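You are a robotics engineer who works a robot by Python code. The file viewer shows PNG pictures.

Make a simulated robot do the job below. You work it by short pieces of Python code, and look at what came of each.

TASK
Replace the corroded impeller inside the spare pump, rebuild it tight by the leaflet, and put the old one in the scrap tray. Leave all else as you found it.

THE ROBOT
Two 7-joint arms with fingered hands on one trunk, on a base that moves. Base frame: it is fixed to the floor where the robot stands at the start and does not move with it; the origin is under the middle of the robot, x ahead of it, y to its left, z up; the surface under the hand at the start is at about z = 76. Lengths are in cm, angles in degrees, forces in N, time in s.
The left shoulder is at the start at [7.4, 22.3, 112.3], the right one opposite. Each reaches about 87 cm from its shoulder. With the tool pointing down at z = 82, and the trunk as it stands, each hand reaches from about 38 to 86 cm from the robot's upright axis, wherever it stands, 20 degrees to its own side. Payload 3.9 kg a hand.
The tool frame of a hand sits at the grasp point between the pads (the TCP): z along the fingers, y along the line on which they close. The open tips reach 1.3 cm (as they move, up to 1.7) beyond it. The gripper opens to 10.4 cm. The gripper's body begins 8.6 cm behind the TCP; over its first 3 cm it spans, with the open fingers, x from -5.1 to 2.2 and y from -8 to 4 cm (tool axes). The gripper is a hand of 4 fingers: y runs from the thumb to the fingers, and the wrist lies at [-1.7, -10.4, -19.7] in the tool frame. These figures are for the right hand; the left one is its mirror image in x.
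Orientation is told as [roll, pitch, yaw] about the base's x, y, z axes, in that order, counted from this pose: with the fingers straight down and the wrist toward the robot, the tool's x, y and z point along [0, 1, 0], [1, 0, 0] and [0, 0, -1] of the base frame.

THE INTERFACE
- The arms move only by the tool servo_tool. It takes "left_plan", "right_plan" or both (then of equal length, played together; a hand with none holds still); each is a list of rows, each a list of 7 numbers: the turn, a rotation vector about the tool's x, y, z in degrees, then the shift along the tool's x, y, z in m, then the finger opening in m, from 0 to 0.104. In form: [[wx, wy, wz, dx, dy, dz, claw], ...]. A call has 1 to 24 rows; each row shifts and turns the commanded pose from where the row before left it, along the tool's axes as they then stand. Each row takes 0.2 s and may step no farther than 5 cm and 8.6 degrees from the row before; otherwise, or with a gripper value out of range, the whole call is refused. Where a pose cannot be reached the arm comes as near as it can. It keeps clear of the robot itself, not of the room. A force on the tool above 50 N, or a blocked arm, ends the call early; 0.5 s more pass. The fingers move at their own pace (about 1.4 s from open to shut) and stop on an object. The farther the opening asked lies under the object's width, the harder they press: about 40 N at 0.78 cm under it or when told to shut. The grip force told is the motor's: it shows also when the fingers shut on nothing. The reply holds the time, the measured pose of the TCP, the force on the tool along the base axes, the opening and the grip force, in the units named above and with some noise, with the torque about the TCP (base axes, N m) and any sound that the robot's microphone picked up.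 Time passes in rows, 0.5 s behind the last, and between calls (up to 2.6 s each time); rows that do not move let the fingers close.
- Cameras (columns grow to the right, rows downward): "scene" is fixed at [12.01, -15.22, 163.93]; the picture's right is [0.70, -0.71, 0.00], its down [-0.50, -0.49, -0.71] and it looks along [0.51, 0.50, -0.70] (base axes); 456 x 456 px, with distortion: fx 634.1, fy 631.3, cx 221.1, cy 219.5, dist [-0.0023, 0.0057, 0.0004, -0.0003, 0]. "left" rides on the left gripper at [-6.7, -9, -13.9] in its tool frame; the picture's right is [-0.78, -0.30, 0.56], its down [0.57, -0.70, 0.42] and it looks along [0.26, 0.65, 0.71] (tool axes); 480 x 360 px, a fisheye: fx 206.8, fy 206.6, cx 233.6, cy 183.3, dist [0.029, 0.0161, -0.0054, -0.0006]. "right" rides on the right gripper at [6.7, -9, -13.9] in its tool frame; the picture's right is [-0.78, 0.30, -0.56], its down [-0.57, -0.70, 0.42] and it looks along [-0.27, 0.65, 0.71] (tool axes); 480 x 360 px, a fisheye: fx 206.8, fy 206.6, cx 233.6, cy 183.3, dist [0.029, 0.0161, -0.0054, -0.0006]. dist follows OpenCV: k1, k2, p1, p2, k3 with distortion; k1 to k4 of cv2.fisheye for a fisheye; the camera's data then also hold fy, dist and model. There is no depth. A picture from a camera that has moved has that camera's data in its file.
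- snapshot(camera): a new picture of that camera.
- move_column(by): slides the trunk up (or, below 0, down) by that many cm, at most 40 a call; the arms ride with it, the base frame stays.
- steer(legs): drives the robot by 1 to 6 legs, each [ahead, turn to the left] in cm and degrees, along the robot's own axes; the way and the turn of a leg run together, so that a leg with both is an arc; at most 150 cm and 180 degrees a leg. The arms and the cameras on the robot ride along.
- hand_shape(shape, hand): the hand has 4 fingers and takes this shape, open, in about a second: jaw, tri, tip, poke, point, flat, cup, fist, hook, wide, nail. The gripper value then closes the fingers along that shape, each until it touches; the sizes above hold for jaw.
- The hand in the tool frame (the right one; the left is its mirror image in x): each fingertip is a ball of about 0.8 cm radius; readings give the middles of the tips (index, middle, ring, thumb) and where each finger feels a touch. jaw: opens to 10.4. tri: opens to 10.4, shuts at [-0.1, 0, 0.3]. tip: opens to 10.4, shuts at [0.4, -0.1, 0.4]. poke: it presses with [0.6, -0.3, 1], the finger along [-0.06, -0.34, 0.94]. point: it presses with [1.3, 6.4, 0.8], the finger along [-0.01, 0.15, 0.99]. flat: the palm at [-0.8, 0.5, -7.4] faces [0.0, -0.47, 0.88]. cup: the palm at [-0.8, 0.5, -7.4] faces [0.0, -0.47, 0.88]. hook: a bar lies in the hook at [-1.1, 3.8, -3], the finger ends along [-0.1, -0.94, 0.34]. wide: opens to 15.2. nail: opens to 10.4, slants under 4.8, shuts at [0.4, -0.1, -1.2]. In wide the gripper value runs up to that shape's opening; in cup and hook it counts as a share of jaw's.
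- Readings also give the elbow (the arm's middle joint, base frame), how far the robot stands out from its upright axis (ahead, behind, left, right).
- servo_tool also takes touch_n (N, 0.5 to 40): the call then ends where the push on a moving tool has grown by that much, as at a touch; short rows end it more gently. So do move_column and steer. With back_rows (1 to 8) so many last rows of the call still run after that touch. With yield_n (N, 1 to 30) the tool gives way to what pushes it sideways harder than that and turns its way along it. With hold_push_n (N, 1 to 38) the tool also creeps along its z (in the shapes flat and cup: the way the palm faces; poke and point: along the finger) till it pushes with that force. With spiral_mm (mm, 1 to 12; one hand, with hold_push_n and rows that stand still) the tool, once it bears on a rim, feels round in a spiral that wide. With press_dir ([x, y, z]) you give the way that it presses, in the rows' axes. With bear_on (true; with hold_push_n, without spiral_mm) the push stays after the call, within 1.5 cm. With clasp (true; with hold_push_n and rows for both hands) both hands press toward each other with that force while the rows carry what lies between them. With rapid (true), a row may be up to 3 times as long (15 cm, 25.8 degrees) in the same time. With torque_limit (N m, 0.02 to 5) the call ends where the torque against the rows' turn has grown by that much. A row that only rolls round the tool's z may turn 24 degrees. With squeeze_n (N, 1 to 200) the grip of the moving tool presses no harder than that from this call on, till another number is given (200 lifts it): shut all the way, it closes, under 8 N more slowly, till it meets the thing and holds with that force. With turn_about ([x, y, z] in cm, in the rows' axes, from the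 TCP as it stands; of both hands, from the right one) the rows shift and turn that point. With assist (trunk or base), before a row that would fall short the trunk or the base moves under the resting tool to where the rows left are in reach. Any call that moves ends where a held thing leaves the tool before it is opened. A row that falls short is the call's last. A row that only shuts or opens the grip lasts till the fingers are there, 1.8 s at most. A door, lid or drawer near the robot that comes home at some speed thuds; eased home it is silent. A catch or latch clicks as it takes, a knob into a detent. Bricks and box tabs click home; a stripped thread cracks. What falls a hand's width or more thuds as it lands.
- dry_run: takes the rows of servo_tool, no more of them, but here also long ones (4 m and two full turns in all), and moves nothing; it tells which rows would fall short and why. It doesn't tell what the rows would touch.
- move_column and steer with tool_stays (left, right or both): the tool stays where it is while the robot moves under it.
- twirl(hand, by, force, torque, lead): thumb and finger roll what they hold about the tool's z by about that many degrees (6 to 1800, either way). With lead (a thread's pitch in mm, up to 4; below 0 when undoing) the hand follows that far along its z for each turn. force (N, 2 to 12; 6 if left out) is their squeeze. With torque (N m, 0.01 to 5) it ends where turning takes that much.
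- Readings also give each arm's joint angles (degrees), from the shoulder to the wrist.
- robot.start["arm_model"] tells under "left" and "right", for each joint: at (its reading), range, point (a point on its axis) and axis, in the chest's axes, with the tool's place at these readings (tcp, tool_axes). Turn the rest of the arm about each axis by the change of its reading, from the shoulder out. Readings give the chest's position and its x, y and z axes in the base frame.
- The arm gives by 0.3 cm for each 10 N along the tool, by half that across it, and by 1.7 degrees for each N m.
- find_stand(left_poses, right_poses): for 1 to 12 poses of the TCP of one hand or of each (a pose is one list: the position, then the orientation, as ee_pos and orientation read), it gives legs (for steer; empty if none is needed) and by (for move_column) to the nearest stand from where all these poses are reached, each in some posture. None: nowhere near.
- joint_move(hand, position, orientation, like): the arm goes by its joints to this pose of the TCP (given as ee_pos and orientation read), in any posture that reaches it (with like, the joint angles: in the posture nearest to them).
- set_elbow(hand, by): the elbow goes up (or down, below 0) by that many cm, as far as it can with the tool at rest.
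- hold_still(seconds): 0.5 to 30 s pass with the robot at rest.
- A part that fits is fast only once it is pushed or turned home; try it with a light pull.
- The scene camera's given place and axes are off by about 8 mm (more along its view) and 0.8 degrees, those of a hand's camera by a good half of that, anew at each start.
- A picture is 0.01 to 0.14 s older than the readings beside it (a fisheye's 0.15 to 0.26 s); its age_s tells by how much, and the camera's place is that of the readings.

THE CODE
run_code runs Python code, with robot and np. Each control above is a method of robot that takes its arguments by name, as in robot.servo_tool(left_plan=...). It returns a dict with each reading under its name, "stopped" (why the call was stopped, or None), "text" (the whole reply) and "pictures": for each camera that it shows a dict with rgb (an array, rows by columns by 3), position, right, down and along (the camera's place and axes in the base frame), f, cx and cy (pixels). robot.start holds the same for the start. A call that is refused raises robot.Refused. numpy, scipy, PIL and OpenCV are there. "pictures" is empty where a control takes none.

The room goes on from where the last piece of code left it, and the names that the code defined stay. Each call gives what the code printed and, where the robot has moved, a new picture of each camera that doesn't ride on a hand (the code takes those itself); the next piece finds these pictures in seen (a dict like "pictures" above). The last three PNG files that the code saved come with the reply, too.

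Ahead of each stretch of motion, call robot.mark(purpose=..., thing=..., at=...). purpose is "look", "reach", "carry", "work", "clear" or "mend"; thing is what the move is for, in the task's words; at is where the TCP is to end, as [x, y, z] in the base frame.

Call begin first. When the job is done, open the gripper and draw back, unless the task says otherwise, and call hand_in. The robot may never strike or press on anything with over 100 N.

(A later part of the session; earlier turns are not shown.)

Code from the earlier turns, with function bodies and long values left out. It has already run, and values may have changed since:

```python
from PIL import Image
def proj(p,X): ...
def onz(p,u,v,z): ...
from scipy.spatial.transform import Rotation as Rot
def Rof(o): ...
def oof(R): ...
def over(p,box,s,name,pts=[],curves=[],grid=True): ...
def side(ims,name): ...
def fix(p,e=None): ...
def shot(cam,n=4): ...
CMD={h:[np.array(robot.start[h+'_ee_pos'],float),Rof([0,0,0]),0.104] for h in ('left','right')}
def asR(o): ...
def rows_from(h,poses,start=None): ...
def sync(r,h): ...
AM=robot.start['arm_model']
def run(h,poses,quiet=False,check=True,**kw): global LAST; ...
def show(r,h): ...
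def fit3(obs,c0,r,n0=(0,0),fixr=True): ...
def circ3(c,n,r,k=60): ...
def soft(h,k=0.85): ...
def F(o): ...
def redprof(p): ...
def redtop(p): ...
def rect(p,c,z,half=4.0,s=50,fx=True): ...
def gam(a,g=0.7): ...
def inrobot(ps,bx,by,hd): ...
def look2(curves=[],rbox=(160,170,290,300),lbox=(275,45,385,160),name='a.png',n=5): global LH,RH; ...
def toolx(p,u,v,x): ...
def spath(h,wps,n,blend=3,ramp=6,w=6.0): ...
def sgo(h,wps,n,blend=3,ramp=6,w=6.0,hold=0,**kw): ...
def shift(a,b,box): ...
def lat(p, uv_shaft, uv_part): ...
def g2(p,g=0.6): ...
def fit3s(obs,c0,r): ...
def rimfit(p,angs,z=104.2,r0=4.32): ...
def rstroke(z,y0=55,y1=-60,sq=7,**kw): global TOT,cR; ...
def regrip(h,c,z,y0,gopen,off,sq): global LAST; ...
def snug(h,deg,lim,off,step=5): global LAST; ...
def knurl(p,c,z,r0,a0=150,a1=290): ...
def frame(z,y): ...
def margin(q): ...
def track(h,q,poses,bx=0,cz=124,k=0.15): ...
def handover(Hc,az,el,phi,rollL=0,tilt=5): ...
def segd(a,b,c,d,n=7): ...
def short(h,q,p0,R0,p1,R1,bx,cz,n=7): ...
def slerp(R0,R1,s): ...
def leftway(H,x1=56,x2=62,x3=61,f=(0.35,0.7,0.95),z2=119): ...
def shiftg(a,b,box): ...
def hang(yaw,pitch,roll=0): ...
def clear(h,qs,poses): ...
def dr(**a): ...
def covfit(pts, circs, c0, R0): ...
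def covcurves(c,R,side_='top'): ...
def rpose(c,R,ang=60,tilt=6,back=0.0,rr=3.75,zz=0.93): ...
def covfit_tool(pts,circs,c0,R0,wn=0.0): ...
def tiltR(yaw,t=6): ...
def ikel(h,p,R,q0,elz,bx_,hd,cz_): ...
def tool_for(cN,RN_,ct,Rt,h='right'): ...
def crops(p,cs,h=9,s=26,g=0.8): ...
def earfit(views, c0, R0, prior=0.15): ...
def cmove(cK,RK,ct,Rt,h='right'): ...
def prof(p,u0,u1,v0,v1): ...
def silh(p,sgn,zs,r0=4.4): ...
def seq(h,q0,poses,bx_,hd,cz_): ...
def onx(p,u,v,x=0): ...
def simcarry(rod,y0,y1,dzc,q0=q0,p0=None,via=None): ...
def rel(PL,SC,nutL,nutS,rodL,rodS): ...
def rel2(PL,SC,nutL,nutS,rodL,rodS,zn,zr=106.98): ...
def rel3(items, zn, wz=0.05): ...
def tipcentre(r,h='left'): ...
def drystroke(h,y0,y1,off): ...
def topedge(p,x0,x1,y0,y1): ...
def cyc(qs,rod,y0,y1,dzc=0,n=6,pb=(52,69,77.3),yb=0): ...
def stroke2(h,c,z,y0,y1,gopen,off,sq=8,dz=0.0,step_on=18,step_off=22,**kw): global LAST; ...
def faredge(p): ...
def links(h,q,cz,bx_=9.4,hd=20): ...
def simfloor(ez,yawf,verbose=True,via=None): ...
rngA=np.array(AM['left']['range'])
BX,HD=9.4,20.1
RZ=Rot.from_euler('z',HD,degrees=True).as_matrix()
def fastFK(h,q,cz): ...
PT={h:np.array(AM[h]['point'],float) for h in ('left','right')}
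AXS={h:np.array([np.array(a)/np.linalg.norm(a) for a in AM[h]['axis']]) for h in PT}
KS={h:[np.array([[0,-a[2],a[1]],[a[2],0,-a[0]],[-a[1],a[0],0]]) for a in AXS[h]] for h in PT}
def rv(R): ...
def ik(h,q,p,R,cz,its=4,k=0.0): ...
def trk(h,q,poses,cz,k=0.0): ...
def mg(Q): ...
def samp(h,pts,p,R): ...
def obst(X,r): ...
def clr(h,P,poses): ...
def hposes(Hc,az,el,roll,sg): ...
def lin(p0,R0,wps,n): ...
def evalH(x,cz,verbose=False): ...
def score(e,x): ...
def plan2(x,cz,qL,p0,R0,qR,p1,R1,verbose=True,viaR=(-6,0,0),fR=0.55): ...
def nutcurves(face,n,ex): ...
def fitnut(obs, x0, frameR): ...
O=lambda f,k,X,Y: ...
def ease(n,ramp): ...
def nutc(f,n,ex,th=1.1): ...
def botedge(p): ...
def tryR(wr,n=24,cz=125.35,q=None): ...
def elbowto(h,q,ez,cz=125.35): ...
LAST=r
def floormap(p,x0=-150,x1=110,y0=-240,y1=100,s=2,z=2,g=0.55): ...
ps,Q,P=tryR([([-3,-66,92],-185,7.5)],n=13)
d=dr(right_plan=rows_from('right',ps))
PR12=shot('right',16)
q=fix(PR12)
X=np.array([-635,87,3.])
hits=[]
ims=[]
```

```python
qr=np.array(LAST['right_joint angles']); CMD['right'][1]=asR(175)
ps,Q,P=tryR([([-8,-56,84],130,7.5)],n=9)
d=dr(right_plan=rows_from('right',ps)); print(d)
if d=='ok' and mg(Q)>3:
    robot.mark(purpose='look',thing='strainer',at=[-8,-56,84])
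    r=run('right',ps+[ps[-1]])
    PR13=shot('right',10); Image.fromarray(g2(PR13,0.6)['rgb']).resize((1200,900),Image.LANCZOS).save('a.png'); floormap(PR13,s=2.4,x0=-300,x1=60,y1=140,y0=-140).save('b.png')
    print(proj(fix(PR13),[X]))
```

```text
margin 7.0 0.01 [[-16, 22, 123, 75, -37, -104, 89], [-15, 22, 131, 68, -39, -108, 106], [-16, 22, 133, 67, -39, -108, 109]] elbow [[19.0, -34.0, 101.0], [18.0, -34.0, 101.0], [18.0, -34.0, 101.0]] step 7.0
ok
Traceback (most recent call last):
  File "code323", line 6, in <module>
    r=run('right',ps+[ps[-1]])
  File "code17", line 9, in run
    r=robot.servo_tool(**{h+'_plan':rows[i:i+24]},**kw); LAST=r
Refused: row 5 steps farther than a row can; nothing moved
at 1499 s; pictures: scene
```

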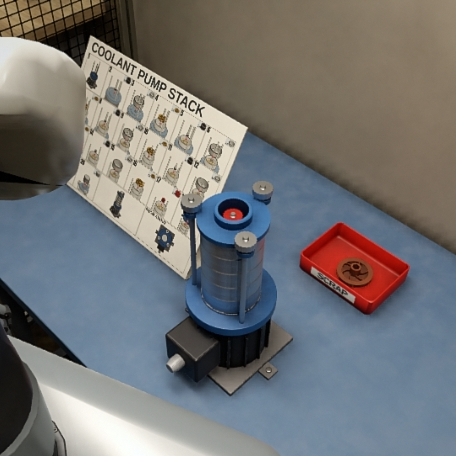

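```python
import inspect
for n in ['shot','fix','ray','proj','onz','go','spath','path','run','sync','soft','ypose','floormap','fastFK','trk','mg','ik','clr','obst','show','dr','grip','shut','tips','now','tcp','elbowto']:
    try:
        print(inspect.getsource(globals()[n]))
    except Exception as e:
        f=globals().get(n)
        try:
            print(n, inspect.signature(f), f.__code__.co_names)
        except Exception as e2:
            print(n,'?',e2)
```

```text
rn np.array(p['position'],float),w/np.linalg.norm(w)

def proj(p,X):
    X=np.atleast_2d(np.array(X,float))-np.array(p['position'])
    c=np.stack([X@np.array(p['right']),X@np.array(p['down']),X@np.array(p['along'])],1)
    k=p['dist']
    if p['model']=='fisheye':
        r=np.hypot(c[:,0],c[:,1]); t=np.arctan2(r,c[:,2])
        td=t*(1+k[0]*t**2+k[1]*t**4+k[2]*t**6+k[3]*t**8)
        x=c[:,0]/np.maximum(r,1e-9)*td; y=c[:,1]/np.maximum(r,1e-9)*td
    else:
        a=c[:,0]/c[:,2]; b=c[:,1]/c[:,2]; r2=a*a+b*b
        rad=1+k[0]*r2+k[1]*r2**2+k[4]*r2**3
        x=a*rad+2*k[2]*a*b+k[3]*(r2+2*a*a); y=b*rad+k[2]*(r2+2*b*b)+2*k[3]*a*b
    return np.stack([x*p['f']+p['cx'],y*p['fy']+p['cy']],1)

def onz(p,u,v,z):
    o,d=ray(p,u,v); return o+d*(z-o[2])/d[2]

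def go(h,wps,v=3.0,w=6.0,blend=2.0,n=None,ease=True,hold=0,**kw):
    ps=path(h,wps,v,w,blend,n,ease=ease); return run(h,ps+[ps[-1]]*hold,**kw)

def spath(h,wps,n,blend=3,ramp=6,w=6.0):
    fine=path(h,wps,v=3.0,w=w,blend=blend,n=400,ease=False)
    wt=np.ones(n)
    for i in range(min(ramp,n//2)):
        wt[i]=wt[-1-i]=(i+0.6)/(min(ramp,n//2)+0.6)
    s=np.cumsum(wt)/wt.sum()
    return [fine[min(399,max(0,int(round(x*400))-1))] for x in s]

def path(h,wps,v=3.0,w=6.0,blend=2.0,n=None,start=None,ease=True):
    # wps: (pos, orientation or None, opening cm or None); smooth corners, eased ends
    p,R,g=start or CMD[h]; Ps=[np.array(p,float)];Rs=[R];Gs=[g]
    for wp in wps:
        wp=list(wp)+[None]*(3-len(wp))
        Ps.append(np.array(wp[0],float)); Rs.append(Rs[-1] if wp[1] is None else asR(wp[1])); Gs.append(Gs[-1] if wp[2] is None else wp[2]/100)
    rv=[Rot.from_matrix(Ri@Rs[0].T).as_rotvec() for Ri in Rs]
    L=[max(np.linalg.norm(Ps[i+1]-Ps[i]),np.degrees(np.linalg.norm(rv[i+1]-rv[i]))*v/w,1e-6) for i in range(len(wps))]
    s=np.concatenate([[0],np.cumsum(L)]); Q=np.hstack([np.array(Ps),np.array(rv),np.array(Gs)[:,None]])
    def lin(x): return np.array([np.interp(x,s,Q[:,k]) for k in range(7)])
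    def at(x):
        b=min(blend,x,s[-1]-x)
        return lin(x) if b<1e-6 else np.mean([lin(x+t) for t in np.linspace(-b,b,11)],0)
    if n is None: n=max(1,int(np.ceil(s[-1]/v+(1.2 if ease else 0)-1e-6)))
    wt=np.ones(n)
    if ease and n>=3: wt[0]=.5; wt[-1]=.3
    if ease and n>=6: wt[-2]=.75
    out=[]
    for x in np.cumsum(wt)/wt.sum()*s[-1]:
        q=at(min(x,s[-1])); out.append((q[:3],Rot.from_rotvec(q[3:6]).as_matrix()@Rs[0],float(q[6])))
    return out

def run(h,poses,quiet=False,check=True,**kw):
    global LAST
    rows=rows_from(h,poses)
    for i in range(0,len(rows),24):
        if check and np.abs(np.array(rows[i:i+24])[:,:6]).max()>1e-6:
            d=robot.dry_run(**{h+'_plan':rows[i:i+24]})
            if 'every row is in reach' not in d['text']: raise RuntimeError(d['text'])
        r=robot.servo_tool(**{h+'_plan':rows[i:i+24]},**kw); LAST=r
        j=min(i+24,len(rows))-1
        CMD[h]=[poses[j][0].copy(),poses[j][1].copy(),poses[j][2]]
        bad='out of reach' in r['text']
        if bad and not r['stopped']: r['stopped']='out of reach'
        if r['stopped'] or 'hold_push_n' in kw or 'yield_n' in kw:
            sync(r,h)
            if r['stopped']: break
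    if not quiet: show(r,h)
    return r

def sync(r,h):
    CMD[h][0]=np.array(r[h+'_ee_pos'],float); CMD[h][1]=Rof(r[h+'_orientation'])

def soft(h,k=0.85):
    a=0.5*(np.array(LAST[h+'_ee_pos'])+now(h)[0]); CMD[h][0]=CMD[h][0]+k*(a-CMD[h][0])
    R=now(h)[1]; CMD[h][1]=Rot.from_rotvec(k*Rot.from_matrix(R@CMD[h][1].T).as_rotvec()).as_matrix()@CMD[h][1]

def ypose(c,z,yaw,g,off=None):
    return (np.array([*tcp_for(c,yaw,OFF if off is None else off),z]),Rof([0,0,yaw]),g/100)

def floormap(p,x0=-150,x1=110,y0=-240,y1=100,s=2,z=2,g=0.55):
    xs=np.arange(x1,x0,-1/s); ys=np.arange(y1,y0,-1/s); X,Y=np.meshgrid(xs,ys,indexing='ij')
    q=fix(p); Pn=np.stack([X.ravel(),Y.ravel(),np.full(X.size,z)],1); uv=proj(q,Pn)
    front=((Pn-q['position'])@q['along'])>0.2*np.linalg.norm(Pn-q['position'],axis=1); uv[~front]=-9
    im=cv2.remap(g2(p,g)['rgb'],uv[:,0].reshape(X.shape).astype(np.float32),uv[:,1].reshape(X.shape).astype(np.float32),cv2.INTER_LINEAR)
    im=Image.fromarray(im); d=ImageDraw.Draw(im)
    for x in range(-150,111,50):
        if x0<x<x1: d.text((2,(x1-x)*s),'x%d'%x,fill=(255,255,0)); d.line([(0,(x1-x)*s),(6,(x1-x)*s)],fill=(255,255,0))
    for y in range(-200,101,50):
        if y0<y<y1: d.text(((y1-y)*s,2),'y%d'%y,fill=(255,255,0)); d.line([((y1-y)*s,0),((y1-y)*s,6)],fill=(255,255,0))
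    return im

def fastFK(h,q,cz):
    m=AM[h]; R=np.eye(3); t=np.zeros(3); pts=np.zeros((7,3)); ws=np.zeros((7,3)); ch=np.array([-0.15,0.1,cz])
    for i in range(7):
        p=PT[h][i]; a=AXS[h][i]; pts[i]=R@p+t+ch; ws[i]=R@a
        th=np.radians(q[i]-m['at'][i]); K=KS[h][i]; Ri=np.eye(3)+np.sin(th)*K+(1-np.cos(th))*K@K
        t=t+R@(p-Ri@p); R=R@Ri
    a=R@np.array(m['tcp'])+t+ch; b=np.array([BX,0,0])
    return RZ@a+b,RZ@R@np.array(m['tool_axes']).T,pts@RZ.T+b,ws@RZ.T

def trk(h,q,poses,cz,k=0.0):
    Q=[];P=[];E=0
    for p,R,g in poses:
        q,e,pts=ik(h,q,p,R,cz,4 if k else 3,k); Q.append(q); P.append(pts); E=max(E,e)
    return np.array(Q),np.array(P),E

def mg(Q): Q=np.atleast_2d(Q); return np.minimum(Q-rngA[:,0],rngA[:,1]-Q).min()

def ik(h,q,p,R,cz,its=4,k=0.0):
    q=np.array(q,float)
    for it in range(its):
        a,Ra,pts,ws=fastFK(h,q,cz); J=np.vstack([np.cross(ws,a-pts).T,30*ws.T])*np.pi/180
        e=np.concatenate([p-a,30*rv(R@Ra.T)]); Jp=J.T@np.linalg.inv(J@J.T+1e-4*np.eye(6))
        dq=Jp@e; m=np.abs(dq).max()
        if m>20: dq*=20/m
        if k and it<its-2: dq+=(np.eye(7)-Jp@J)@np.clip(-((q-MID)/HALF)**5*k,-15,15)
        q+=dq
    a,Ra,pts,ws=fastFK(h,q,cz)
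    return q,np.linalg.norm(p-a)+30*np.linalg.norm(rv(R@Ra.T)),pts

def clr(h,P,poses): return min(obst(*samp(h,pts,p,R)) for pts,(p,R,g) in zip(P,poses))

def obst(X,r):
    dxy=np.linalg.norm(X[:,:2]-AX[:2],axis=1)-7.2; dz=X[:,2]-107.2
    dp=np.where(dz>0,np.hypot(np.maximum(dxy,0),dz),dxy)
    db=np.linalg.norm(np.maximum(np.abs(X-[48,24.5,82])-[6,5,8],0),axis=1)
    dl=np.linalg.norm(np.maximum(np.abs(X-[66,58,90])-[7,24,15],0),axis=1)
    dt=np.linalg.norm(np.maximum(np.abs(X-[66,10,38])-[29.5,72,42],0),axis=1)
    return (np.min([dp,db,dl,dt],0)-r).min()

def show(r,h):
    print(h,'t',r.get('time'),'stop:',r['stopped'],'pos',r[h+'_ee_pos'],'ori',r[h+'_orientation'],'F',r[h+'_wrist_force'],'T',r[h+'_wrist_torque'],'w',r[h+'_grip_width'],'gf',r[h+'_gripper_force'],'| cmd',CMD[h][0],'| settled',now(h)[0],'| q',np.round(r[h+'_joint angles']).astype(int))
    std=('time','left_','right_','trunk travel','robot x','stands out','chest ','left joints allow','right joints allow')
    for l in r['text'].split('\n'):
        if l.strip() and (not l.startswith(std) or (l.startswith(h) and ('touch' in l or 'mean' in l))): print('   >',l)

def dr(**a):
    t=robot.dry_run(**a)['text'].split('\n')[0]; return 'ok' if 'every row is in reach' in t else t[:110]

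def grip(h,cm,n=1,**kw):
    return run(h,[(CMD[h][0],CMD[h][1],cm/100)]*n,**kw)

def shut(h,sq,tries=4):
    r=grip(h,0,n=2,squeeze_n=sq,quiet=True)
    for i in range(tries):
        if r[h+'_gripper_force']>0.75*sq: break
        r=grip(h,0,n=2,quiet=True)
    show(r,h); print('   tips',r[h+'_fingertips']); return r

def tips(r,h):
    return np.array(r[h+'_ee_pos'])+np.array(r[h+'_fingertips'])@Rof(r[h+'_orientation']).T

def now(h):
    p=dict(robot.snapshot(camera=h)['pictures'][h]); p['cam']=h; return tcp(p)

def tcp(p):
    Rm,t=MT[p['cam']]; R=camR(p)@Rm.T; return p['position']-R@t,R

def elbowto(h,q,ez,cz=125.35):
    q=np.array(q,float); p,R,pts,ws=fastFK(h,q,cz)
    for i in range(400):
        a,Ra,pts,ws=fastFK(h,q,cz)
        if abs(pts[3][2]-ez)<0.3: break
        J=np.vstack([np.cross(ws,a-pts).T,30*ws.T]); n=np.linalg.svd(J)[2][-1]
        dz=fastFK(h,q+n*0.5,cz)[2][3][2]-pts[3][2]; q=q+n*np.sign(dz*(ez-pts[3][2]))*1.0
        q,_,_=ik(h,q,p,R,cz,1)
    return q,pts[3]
at 1499 s; pictures: none, as the robot has not moved
```

```python
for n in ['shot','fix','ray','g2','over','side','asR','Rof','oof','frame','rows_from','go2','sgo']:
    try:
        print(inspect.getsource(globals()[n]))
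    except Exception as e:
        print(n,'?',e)
pl=shot('left','a.png'); pr=shot('right','b.png'); ps_=shot('scene','c.png')
print(LAST['text'])
```

```text
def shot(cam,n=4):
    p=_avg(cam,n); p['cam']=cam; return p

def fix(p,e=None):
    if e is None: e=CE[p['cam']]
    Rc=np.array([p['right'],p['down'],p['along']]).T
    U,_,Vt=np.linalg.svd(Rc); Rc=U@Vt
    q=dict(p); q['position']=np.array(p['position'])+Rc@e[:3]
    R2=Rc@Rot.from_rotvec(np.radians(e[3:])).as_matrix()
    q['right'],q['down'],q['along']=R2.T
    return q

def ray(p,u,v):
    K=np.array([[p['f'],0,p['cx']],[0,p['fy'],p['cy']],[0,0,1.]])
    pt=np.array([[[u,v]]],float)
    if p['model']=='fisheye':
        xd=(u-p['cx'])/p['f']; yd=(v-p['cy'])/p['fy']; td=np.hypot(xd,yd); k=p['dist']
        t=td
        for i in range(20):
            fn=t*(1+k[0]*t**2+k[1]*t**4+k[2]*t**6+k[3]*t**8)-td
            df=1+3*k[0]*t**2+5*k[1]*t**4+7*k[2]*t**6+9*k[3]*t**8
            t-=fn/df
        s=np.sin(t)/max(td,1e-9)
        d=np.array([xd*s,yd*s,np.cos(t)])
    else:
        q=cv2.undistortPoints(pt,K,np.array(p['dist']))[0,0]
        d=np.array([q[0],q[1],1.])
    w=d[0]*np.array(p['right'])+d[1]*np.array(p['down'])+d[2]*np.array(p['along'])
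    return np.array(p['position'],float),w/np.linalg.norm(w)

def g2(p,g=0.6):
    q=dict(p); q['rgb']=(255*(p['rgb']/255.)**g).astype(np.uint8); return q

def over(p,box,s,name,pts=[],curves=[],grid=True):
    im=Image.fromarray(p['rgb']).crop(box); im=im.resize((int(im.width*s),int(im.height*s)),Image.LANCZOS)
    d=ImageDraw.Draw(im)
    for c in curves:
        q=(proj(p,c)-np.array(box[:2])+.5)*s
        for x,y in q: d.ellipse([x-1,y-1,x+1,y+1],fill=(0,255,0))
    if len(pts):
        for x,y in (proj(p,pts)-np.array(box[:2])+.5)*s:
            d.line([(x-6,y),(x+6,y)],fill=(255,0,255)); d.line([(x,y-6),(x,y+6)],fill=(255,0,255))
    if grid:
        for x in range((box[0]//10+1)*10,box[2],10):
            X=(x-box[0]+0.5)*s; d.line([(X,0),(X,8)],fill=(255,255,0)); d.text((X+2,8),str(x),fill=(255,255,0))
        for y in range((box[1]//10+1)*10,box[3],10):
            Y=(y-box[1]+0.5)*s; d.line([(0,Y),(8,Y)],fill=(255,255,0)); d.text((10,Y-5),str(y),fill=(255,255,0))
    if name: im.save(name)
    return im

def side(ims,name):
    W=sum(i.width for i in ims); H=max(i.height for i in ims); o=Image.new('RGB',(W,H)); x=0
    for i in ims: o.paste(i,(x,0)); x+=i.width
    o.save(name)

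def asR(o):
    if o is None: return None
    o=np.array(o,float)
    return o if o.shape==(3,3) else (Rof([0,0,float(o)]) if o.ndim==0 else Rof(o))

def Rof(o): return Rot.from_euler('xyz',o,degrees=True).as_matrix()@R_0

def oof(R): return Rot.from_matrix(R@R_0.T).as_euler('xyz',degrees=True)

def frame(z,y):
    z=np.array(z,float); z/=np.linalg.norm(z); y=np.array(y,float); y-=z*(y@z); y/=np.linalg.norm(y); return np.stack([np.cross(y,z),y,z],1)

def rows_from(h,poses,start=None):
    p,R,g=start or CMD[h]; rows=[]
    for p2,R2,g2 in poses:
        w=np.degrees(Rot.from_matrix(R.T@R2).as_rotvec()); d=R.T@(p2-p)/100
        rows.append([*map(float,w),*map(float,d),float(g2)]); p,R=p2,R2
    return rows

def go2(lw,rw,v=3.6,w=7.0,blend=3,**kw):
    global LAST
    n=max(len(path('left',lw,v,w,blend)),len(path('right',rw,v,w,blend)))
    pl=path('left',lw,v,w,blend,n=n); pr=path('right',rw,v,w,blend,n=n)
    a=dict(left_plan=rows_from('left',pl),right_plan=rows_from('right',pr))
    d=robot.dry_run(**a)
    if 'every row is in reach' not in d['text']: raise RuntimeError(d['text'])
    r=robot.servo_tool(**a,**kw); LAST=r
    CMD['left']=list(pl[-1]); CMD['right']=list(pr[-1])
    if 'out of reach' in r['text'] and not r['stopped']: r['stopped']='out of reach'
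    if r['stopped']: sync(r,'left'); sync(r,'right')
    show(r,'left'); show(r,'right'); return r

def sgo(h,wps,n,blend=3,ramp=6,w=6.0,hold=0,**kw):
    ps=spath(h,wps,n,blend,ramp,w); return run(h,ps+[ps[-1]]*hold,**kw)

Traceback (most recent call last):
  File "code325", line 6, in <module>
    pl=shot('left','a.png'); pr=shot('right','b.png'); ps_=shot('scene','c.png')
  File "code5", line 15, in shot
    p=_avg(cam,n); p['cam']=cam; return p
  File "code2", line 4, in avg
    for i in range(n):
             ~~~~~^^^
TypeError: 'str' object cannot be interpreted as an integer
at 1499 s; pictures: none, as the robot has not moved
```

```python
pl=shot('left',6); pr=shot('right',6); ps_=shot('scene',4)
Image.fromarray(g2(pl)['rgb']).resize((960,720),Image.LANCZOS).save('a.png')
Image.fromarray(g2(pr)['rgb']).resize((960,720),Image.LANCZOS).save('b.png')
Image.fromarray(ps_['rgb']).resize((912,912),Image.LANCZOS).save('c.png')
print(LAST['text'])
for p in (pl,pr): print(p['position'],p['along'],p['right'],p['down'])
```

```text
time: 1499.2
left_ee_pos: [26.07, 52.11, 78.06]
left_orientation: [-0.3, 0.1, -15.1]
left_wrist_force: [0.3, -0.7, 0.0]
left_wrist_torque: [0.02, -0.01, 0.02]
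left_grip_width: 7.42
left_gripper_force: 0.2
left_shape: tri
left_fingertips: [[-1.13, 4.5, 0.39], [1.1, 4.47, 0.27], [2.94, -0.74, -5.38], [-0.03, -4.58, 0.29]]
left_joint angles: [-36.8, 53.1, 7.0, 112.9, 78.3, -44.9, -45.8]
left_elbow: [-11.22, 40.03, 111.6]
right_ee_pos: [-3.03, -65.97, 92.04]
right_orientation: [0.0, 0.1, 175.0]
right_wrist_force: [-0.6, -0.1, 0.2]
right_wrist_torque: [-0.01, 0.01, 0.0]
right_grip_width: 7.45
right_gripper_force: 0.0
right_shape: tri
right_fingertips: [[1.07, 4.48, 0.31], [-1.12, 4.47, 0.32], [-3.0, -0.65, -5.33], [0.02, -4.73, 0.24]]
right_joint angles: [-16.8, 22.2, 118.6, 79.1, -33.6, -100.1, 76.0]
right_elbow: [18.14, -33.64, 101.23]
right joints allow a turn about the tool's z of: [60.0, -210.0]
trunk travel left (down, up): [-70.7, 23.3]
robot x, y, heading: [9.47, -0.09, 20.1]
stands out: [40.9, 40.7, 55.7, 70.3]
chest position: [9.24, 0.02, 125.35]
chest axes: [[0.9396, 0.3423, 0.0], [-0.3423, 0.9396, -0.0001], [0.0, 0.0001, 1.0]]
[15.65 48.12 91.92] [ 0.69  0.08 -0.72] [-0.49 -0.67 -0.55] [-0.53  0.73 -0.43]
[  5.15 -73.43 106.12] [-0.62  0.32 -0.72] [-0.23  0.8   0.56] [ 0.75  0.51 -0.42]
at 1499 s; pictures: a.png, b.png, c.png
```

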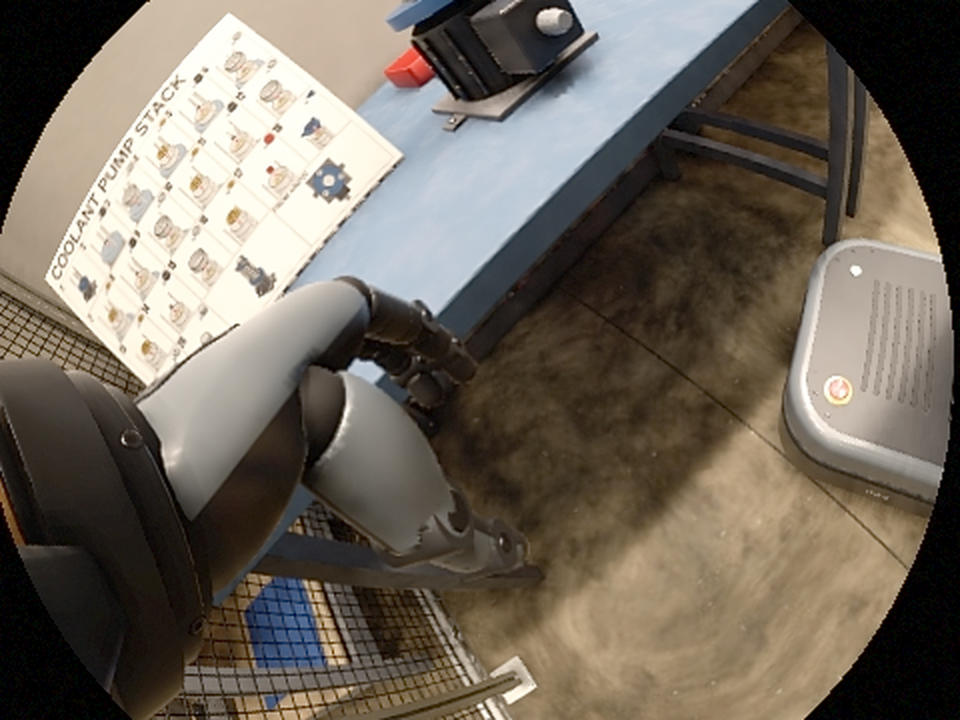

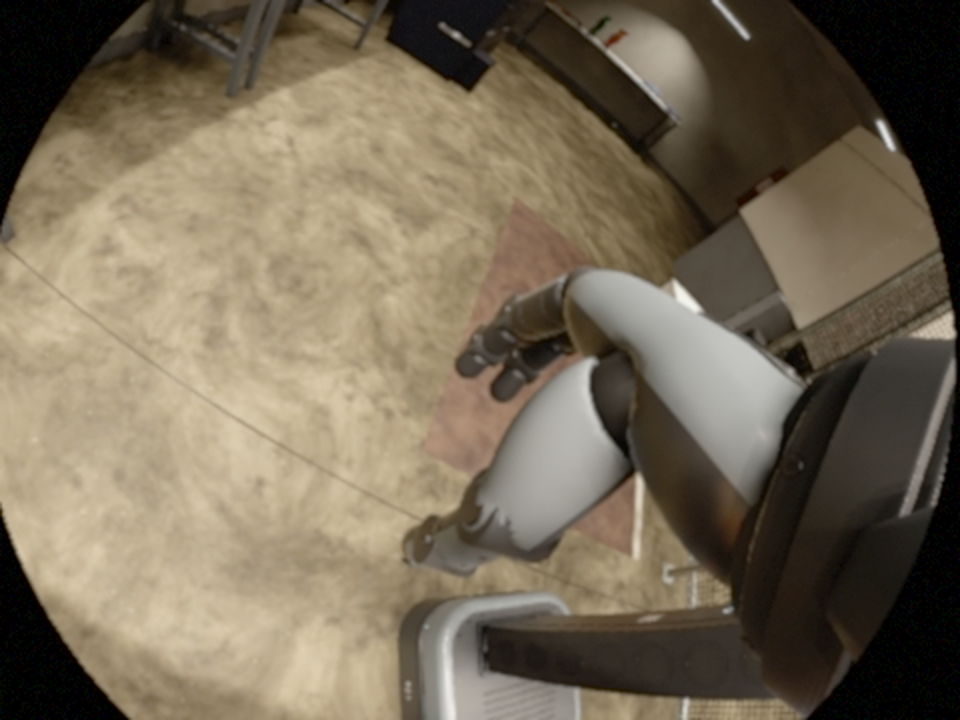

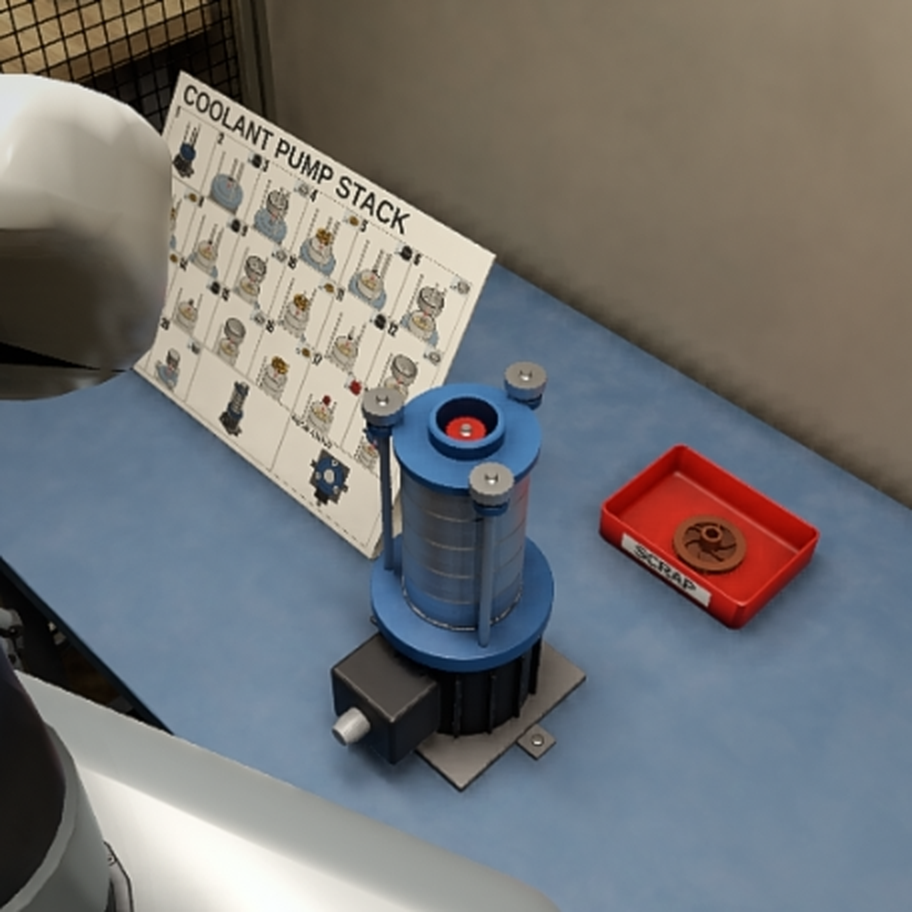

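```python
pr=shot('right',24)
a=over(g2(pr,0.55),(240,10,380,120),7,None)
a.save('a.png')
b=over(g2(pr,0.55),(270,180,400,360),5,None); b.save('b.png')
floormap(pr,-300,110,-240,150,2).save('c.png')
```

```text
at 1499 s; pictures: a.png, b.png, c.png
```

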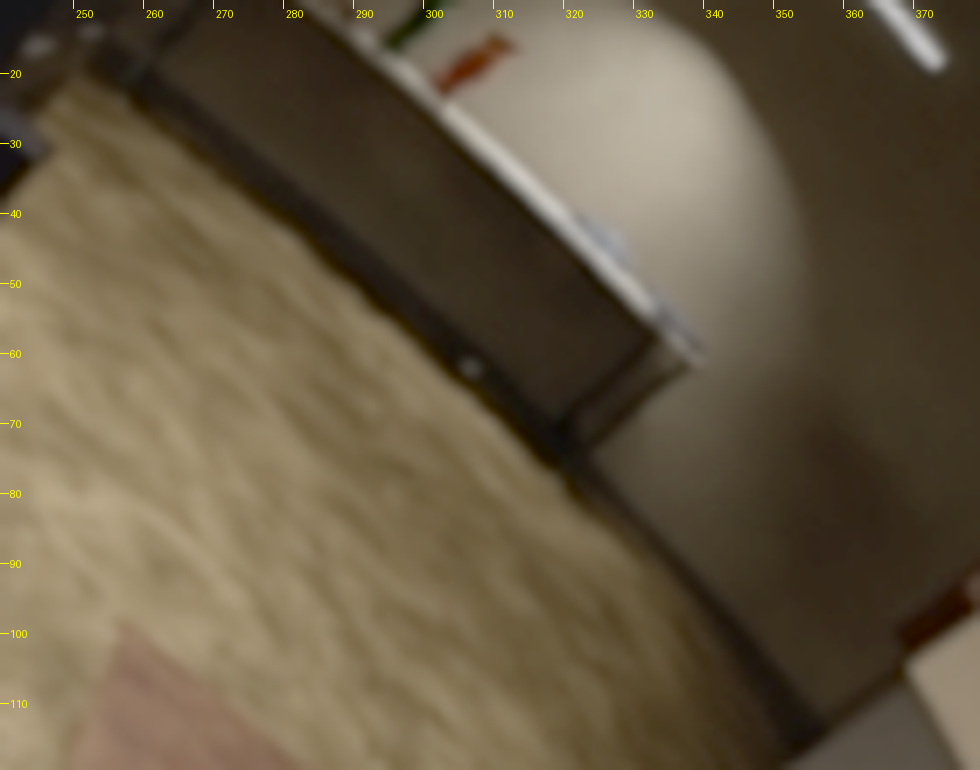

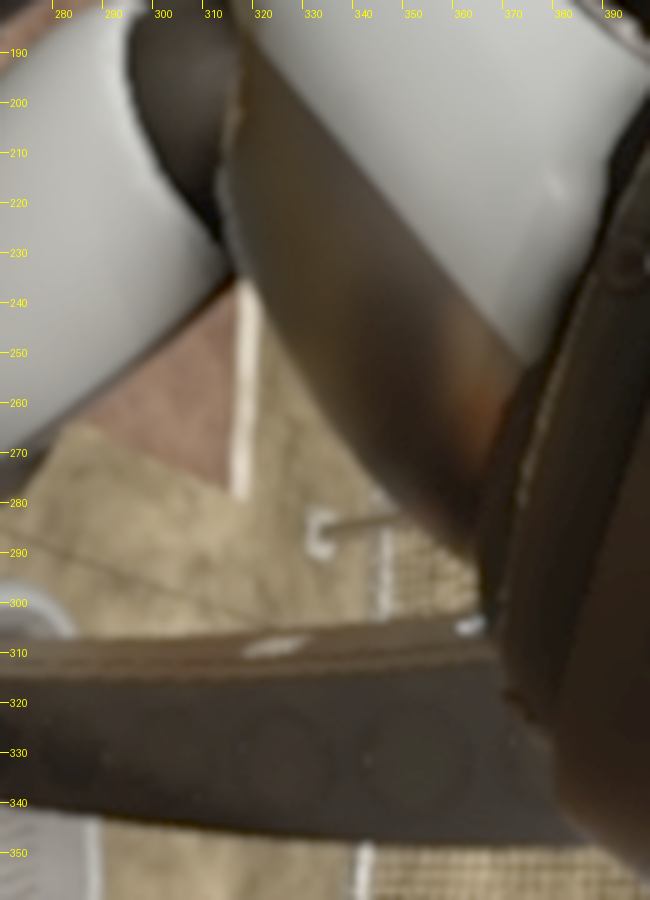

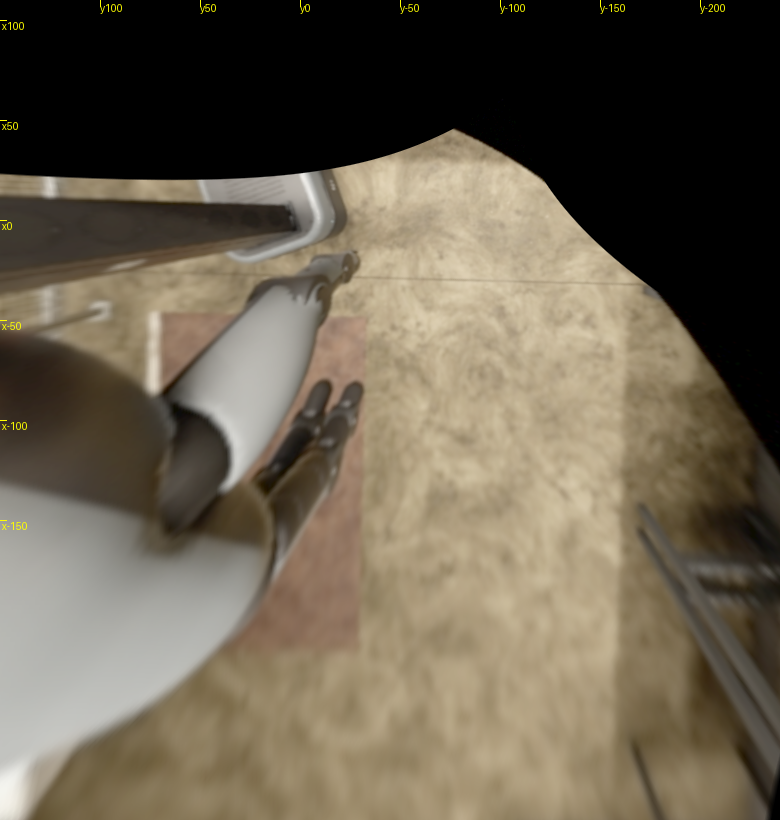

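```python
robot.mark(purpose='mend',thing='strainer (look at the floor behind the base before backing up)',at=[-8,-56,84])
r=sgo('right',[((-8,-56,84),130,None)],11,hold=1)
PR13=shot('right',16)
Image.fromarray(g2(PR13,0.55)['rgb']).resize((1200,900),Image.LANCZOS).save('a.png')
floormap(PR13,-400,110,-240,150,2).save('c.png')
```

```text
right t 1501.8 stop: None pos [-8.06, -55.94, 84.11] ori [-0.1, 0.4, 130.2] F [-0.8, 0.2, -0.3] T [-0.01, -0.01, 0.01] w 7.45 gf 0.0 | cmd [ -8. -56.  84.] | settled [ -8.11 -55.64  84.17] | q [ -15   22  133   68  -38 -108  109]
at 1502 s; pictures: scene, a.png, c.png
```

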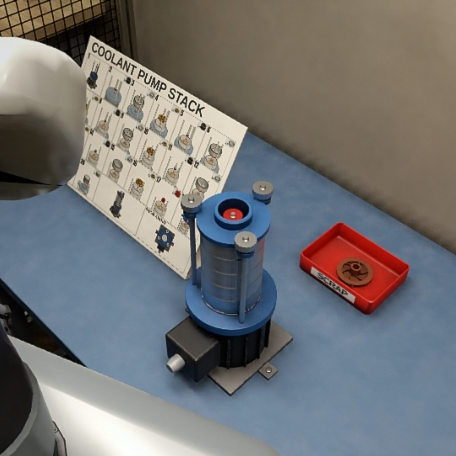

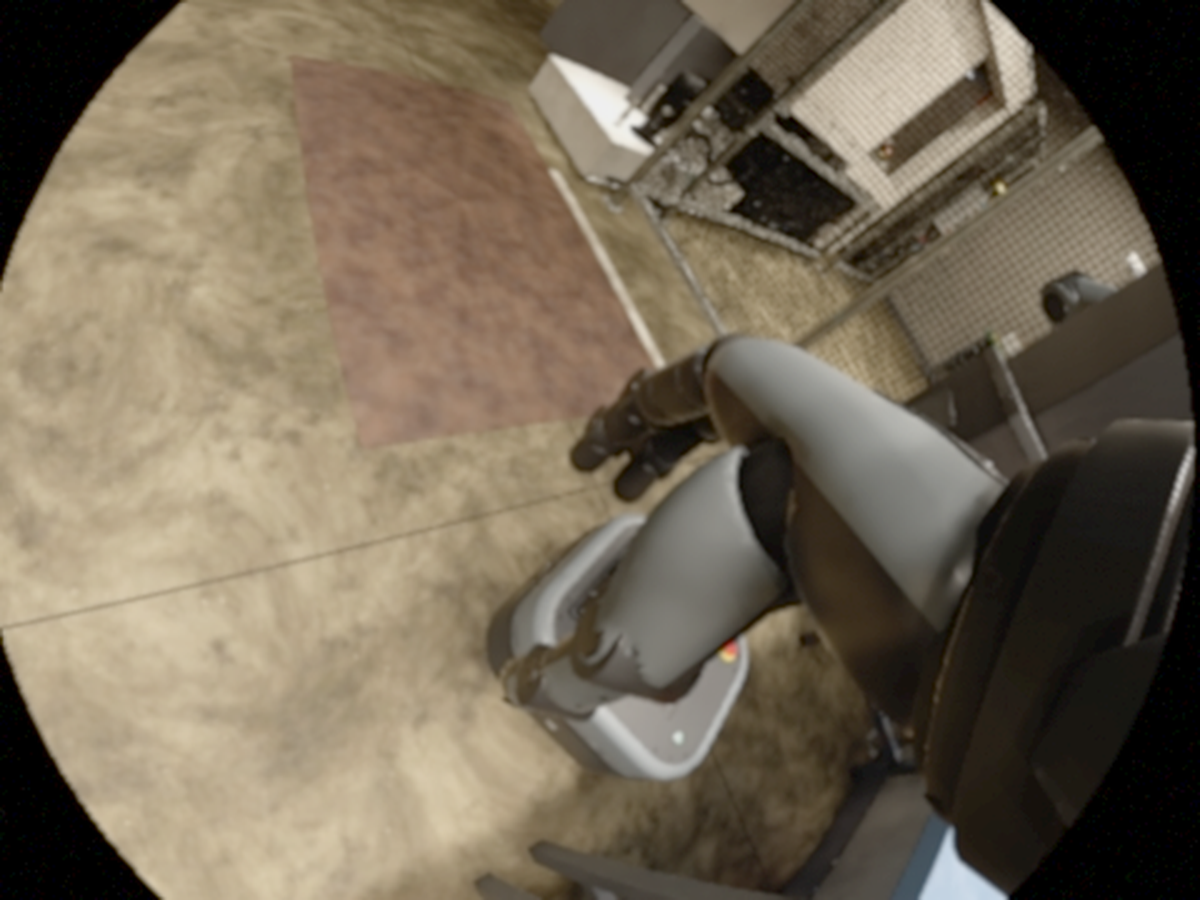

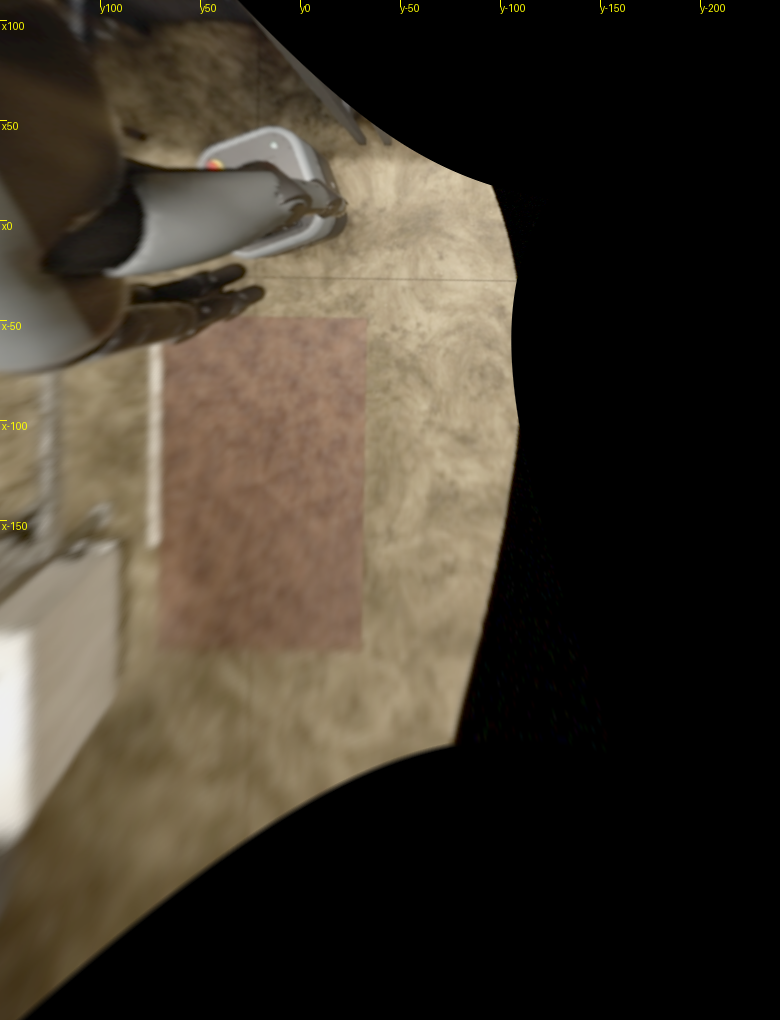

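```python
print(robot.start['left_joint angles'],robot.start['right_joint angles'],robot.start['left_ee_pos'],robot.start['left_orientation'],robot.start['chest position'])
STAND0=LAST['robot x, y, heading']; print(STAND0)
robot.mark(purpose='mend',thing='strainer (back away from the bench to fetch it)',at=[-40,28,78])
r=robot.steer(legs=[[-70,0]]); LAST=r
print(r['text'])
sync(r,'left'); sync(r,'right')
```

```text
[11.4, 81.1, 41.7, 118.6, 88.5, -107.9, 26.0] [101.2, 50.8, -54.0, 95.5, -103.0, 100.0, -116.4] [42.46, 43.36, 118.92] [0.0, 0.1, 0.0] [0.01, 0.17, 112.19]
[9.47, -0.09, 20.1]
time: 1505.7
left_ee_pos: [-40.2, 27.96, 78.06]
left_orientation: [-0.4, 0.2, -14.3]
left_wrist_force: [-0.9, 0.0, -0.2]
left_wrist_torque: [-0.03, 0.03, 0.0]
left_grip_width: 7.42
left_gripper_force: 0.2
left_shape: tri
left_fingertips: [[-1.13, 4.5, 0.39], [1.1, 4.47, 0.27], [2.94, -0.74, -5.38], [-0.03, -4.58, 0.29]]
left_joint angles: [-36.8, 53.1, 7.0, 112.9, 78.3, -44.9, -45.8]
left_elbow: [-77.6, 15.34, 111.71]
right_ee_pos: [-72.57, -80.36, 84.22]
right_orientation: [0.2, 0.3, 130.9]
right_wrist_force: [0.0, 0.4, 0.4]
right_wrist_torque: [-0.01, 0.0, 0.01]
right_grip_width: 7.45
right_gripper_force: 0.0
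right_shape: tri
right_fingertips: [[1.07, 4.48, 0.31], [-1.12, 4.47, 0.32], [-3.0, -0.65, -5.33], [0.02, -4.73, 0.24]]
right_joint angles: [-15.2, 21.7, 132.9, 67.8, -38.3, -108.3, 108.9]
right_elbow: [-47.0, -57.58, 100.82]
trunk travel left (down, up): [-70.7, 23.3]
robot x, y, heading: [-56.73, -24.14, 20.9]
stands out: [40.9, 39.7, 55.7, 64.6]
chest position: [-56.3, -24.37, 125.4]
chest axes: [[0.9344, 0.3563, -0.0005], [-0.3563, 0.9344, 0.0], [0.0005, 0.0002, 1.0]]
at 1506 s; pictures: scene
```

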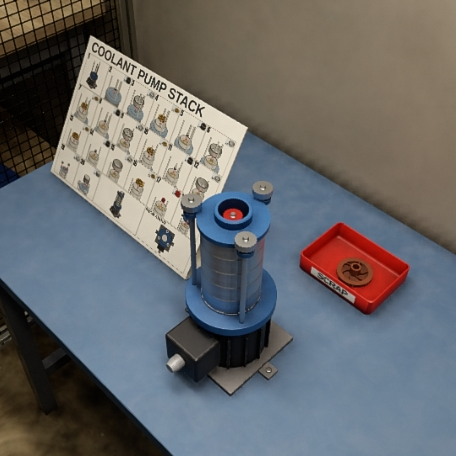

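```python
def setbase(r=None):
    global BX,BY,HD,RZ,CZ
    r=r or LAST
    BX,BY,HD=r['robot x, y, heading']; RZ=Rot.from_euler('z',HD,degrees=True).as_matrix(); CZ=r['chest position'][2]
def fastFK(h,q,cz):
    m=AM[h]; R=np.eye(3); t=np.zeros(3); pts=np.zeros((7,3)); ws=np.zeros((7,3)); ch=np.array([-0.05,0.1,cz])
    for i in range(7):
        p=PT[h][i]; a=AXS[h][i]; pts[i]=R@p+t+ch; ws[i]=R@a
        th=np.radians(q[i]-m['at'][i]); K=KS[h][i]; Ri=np.eye(3)+np.sin(th)*K+(1-np.cos(th))*K@K
        t=t+R@(p-Ri@p); R=R@Ri
    a=R@np.array(m['tcp'])+t+ch; b=np.array([BX,BY,0])
    return RZ@a+b,RZ@R@np.array(m['tool_axes']).T,pts@RZ.T+b,ws@RZ.T
def W(p): return RZ@np.array(p,float)+[BX,BY,0]
def Lc(p): return RZ.T@(np.array(p,float)-[BX,BY,0])
setbase()
for h in ('left','right'):
    a,R,pts,ws=fastFK(h,LAST[h+'_joint angles'],CZ); print(h,a,LAST[h+'_ee_pos'],Lc(a),[Lc(p).round(1) for p in pts])
print(rngA, AM['right']['range'])
PL14=shot('left',8); PR14=shot('right',8)
side([floormap(PL14,-150,110,-150,110,2),floormap(PR14,-150,110,-150,110,2)],'a.png')
Image.fromarray(g2(PL14,0.55)['rgb']).resize((960,720),Image.LANCZOS).save('b.png')
```

```text
left [-40.71  28.19  78.07] [-40.2, 27.96, 78.06] [33.64 43.17 78.07] [array([  6.9,  15.4, 125.4]), array([  5.7,  22.3, 125.8]), array([  1.5,  28.8, 121.9]), array([ -5.8,  44.8, 111.5]), array([  4.3,  46.5, 106.7]), array([26.1, 50.6, 97.7]), array([28.8, 48.7, 93.3])]
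right [-73.18 -80.09  84.  ] [-72.57, -80.36, 84.22] [-35.32 -46.4   84.  ] [array([  6.9, -15.3, 125.4]), array([  6.4, -22.2, 125.5]), array([  4.1, -25.3, 117.7]), array([ -3.1, -34.5, 100.9]), array([-10.6, -42.6,  98.7]), array([-30.2, -55.5, 103.7]), array([-31.3, -52.4,  99.3])]
[[ -66.  170.]
 [ -23.  147.]
 [-147.  147.]
 [   2.  144.]
 [-164.  164.]
 [-115.  115.]
 [-172.  172.]] [[-66.0, 170.0], [-23.0, 147.0], [-147.0, 147.0], [2.0, 144.0], [-164.0, 164.0], [-115.0, 115.0], [-172.0, 172.0]]
at 1506 s; pictures: a.png, b.png
```

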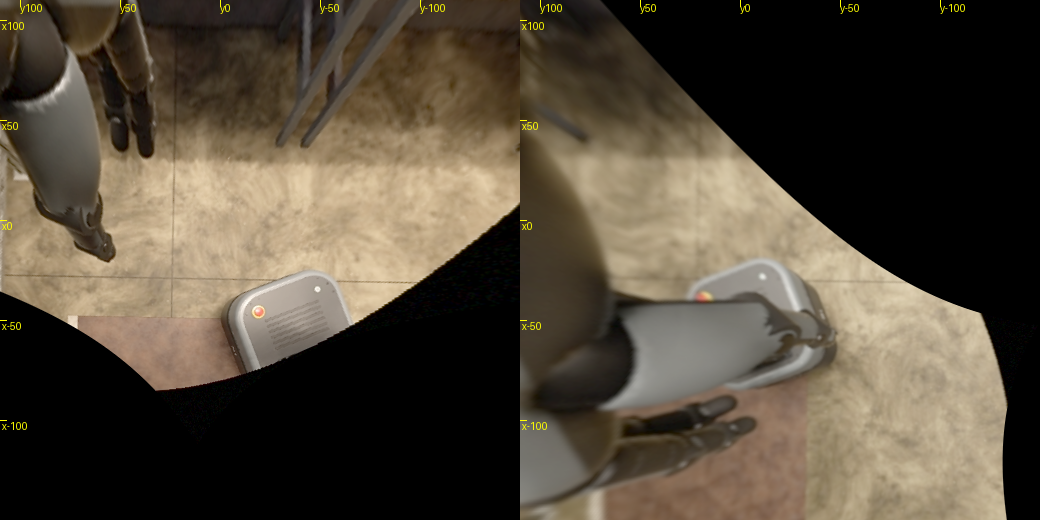

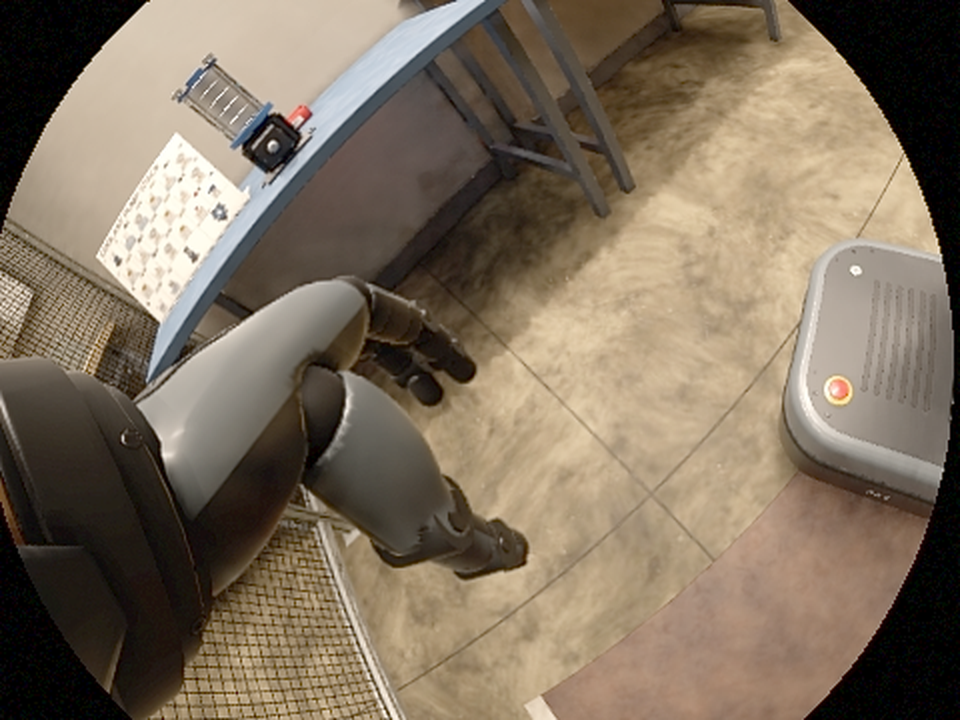

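```python
import itertools
ql=np.array(LAST['left_joint angles'])
for s in itertools.product([1,-1],repeat=4):
    q=ql*np.array([1,1,s[0],1,s[1],s[2],s[3]])
    a,R,pts,ws=fastFK('right',q,CZ)
    if np.linalg.norm(Lc(a)-[33.6,-43.2,78])<6: print(s,Lc(a),oof(RZ.T@R))
qr=np.array(LAST['right_joint angles'])
# candidate Cartesian swing outside the body
pose0=CMD['right']
def swing(endp,endyaw,n=34):
    out=[]
    p0=Lc(pose0[0]); y0=oof(pose0[1])[2]-HD
    mid=np.array([0,-66,86.])
    for i in range(1,n+1):
        t=i/n; s=t-np.sin(2*np.pi*t)/(2*np.pi)*0.25
        p=(1-s)**2*p0+2*s*(1-s)*(2*mid-(p0+endp)/2)+s*s*np.array(endp)
        out.append((W(p),Rof([0,0,HD+y0+(endyaw-y0)*s]),0.075))
    return out
ps=swing(np.array([36,-34,84.]),375,40)
Q,P,E=trk('right',qr,ps,CZ,k=10); print(E,mg(Q)); print(Q[::4].round()); print([Lc(p[3]).round() for p in P[::6]])
```

```text
(1, 1, 1, 1) [ 33.62 -42.96  78.07] [ 0.28  0.03 35.19]
(1, 1, 1, -1) [ 36.06 -39.12  81.25] [ 43.89  29.87 -31.43]
0.007276910228356668 4.640733374943487
[[ -13.   21.  129.   70.  -39. -109.  107.]
 [  -7.   19.  120.   77.  -40. -104.   97.]
 [  -2.   16.  111.   85.  -42.  -97.   83.]
 [   3.   10.  103.   93.  -39.  -89.   67.]
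 [   4.    2.   95.  104.  -31.  -80.   46.]
 [   2.   -6.   87.  115.  -16.  -74.   22.]
 [  -3.  -14.   77.  124.    1.  -73.   -1.]
 [ -11.  -18.   63.  131.   14.  -75.  -19.]
 [ -22.  -16.   43.  134.   21.  -76.  -28.]
 [ -29.   -7.   24.  134.   26.  -75.  -30.]]
[array([ -2., -35., 101.]), array([  3., -34.,  99.]), array([  8., -30.,  97.]), array([  9., -24.,  96.]), array([  6., -18.,  97.]), array([  1., -15.,  98.]), array([ -5., -19.,  99.])]
at 1506 s; pictures: none, as the robot has not moved
```

```python
pR=W([34,-36,84]); oR=[0,0,HD+15]
q,e,pts=ik('right',[-30,35,10,120,60,-55,-45],pR,Rof(oR),CZ,30); print(q.round(),e,Lc(pts[3]))
robot.mark(purpose='mend',thing='strainer (tuck the right arm for driving)',at=list(pR))
try:
    r=robot.joint_move(hand='right',position=list(map(float,pR)),orientation=oR,like=list(map(float,q))); LAST=r
    sync(r,'right'); show(r,'right'); print(r['stands out'])
except robot.Refused as ex: print(ex)
```

```text
[-39.  25.   8. 134.  39. -59. -16.] 6.803111951034104e-14 [-10.07 -33.49 104.2 ]
right t 1509.9 stop: None pos [-12.2, -45.57, 83.93] ori [0.1, 0.1, 35.9] F [0.1, -1.0, -0.6] T [0.02, 0.02, 0.02] w 7.45 gf 0.1 | cmd [-12.2  -45.57  83.93] | settled [-12.16 -45.54  84.16] | q [-40  25   8 134  38 -59 -15]
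[41.4, 23.8, 55.7, 43.9]
at 1510 s; pictures: scene
```

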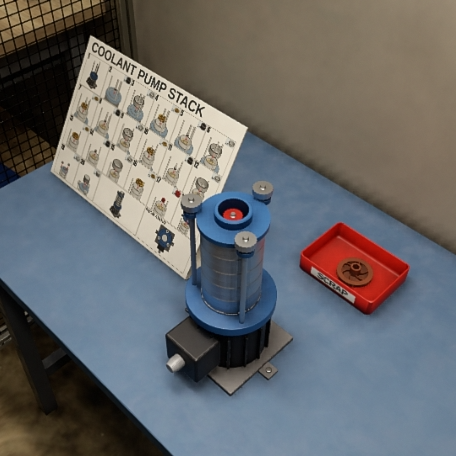

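```python
robot.mark(purpose='mend',thing='strainer (drive toward the spot at the far wall)',at=[-243,-51,78])
r=robot.steer(legs=[[0,154],[150,0]]); LAST=r; setbase(); sync(r,'left'); sync(r,'right')
print(r['stopped'],r['robot x, y, heading'],r['left_ee_pos'])
PL15=shot('left',8); PR15=shot('right',8)
Image.fromarray(g2(PL15,0.55)['rgb']).resize((1200,900),Image.LANCZOS).save('a.png')
Image.fromarray(g2(PR15,0.55)['rgb']).resize((1200,900),Image.LANCZOS).save('b.png')
print(proj(fix(PL15),[[-635,87,3]]),proj(fix(PR15),[[-635,87,3]]))
```

```text
None [-202.95, -14.82, 175.6] [-239.99, -55.24, 78.04]
[[138.51 100.69]] [[323.78 105.23]]
at 1523 s; pictures: scene, a.png, b.png
```

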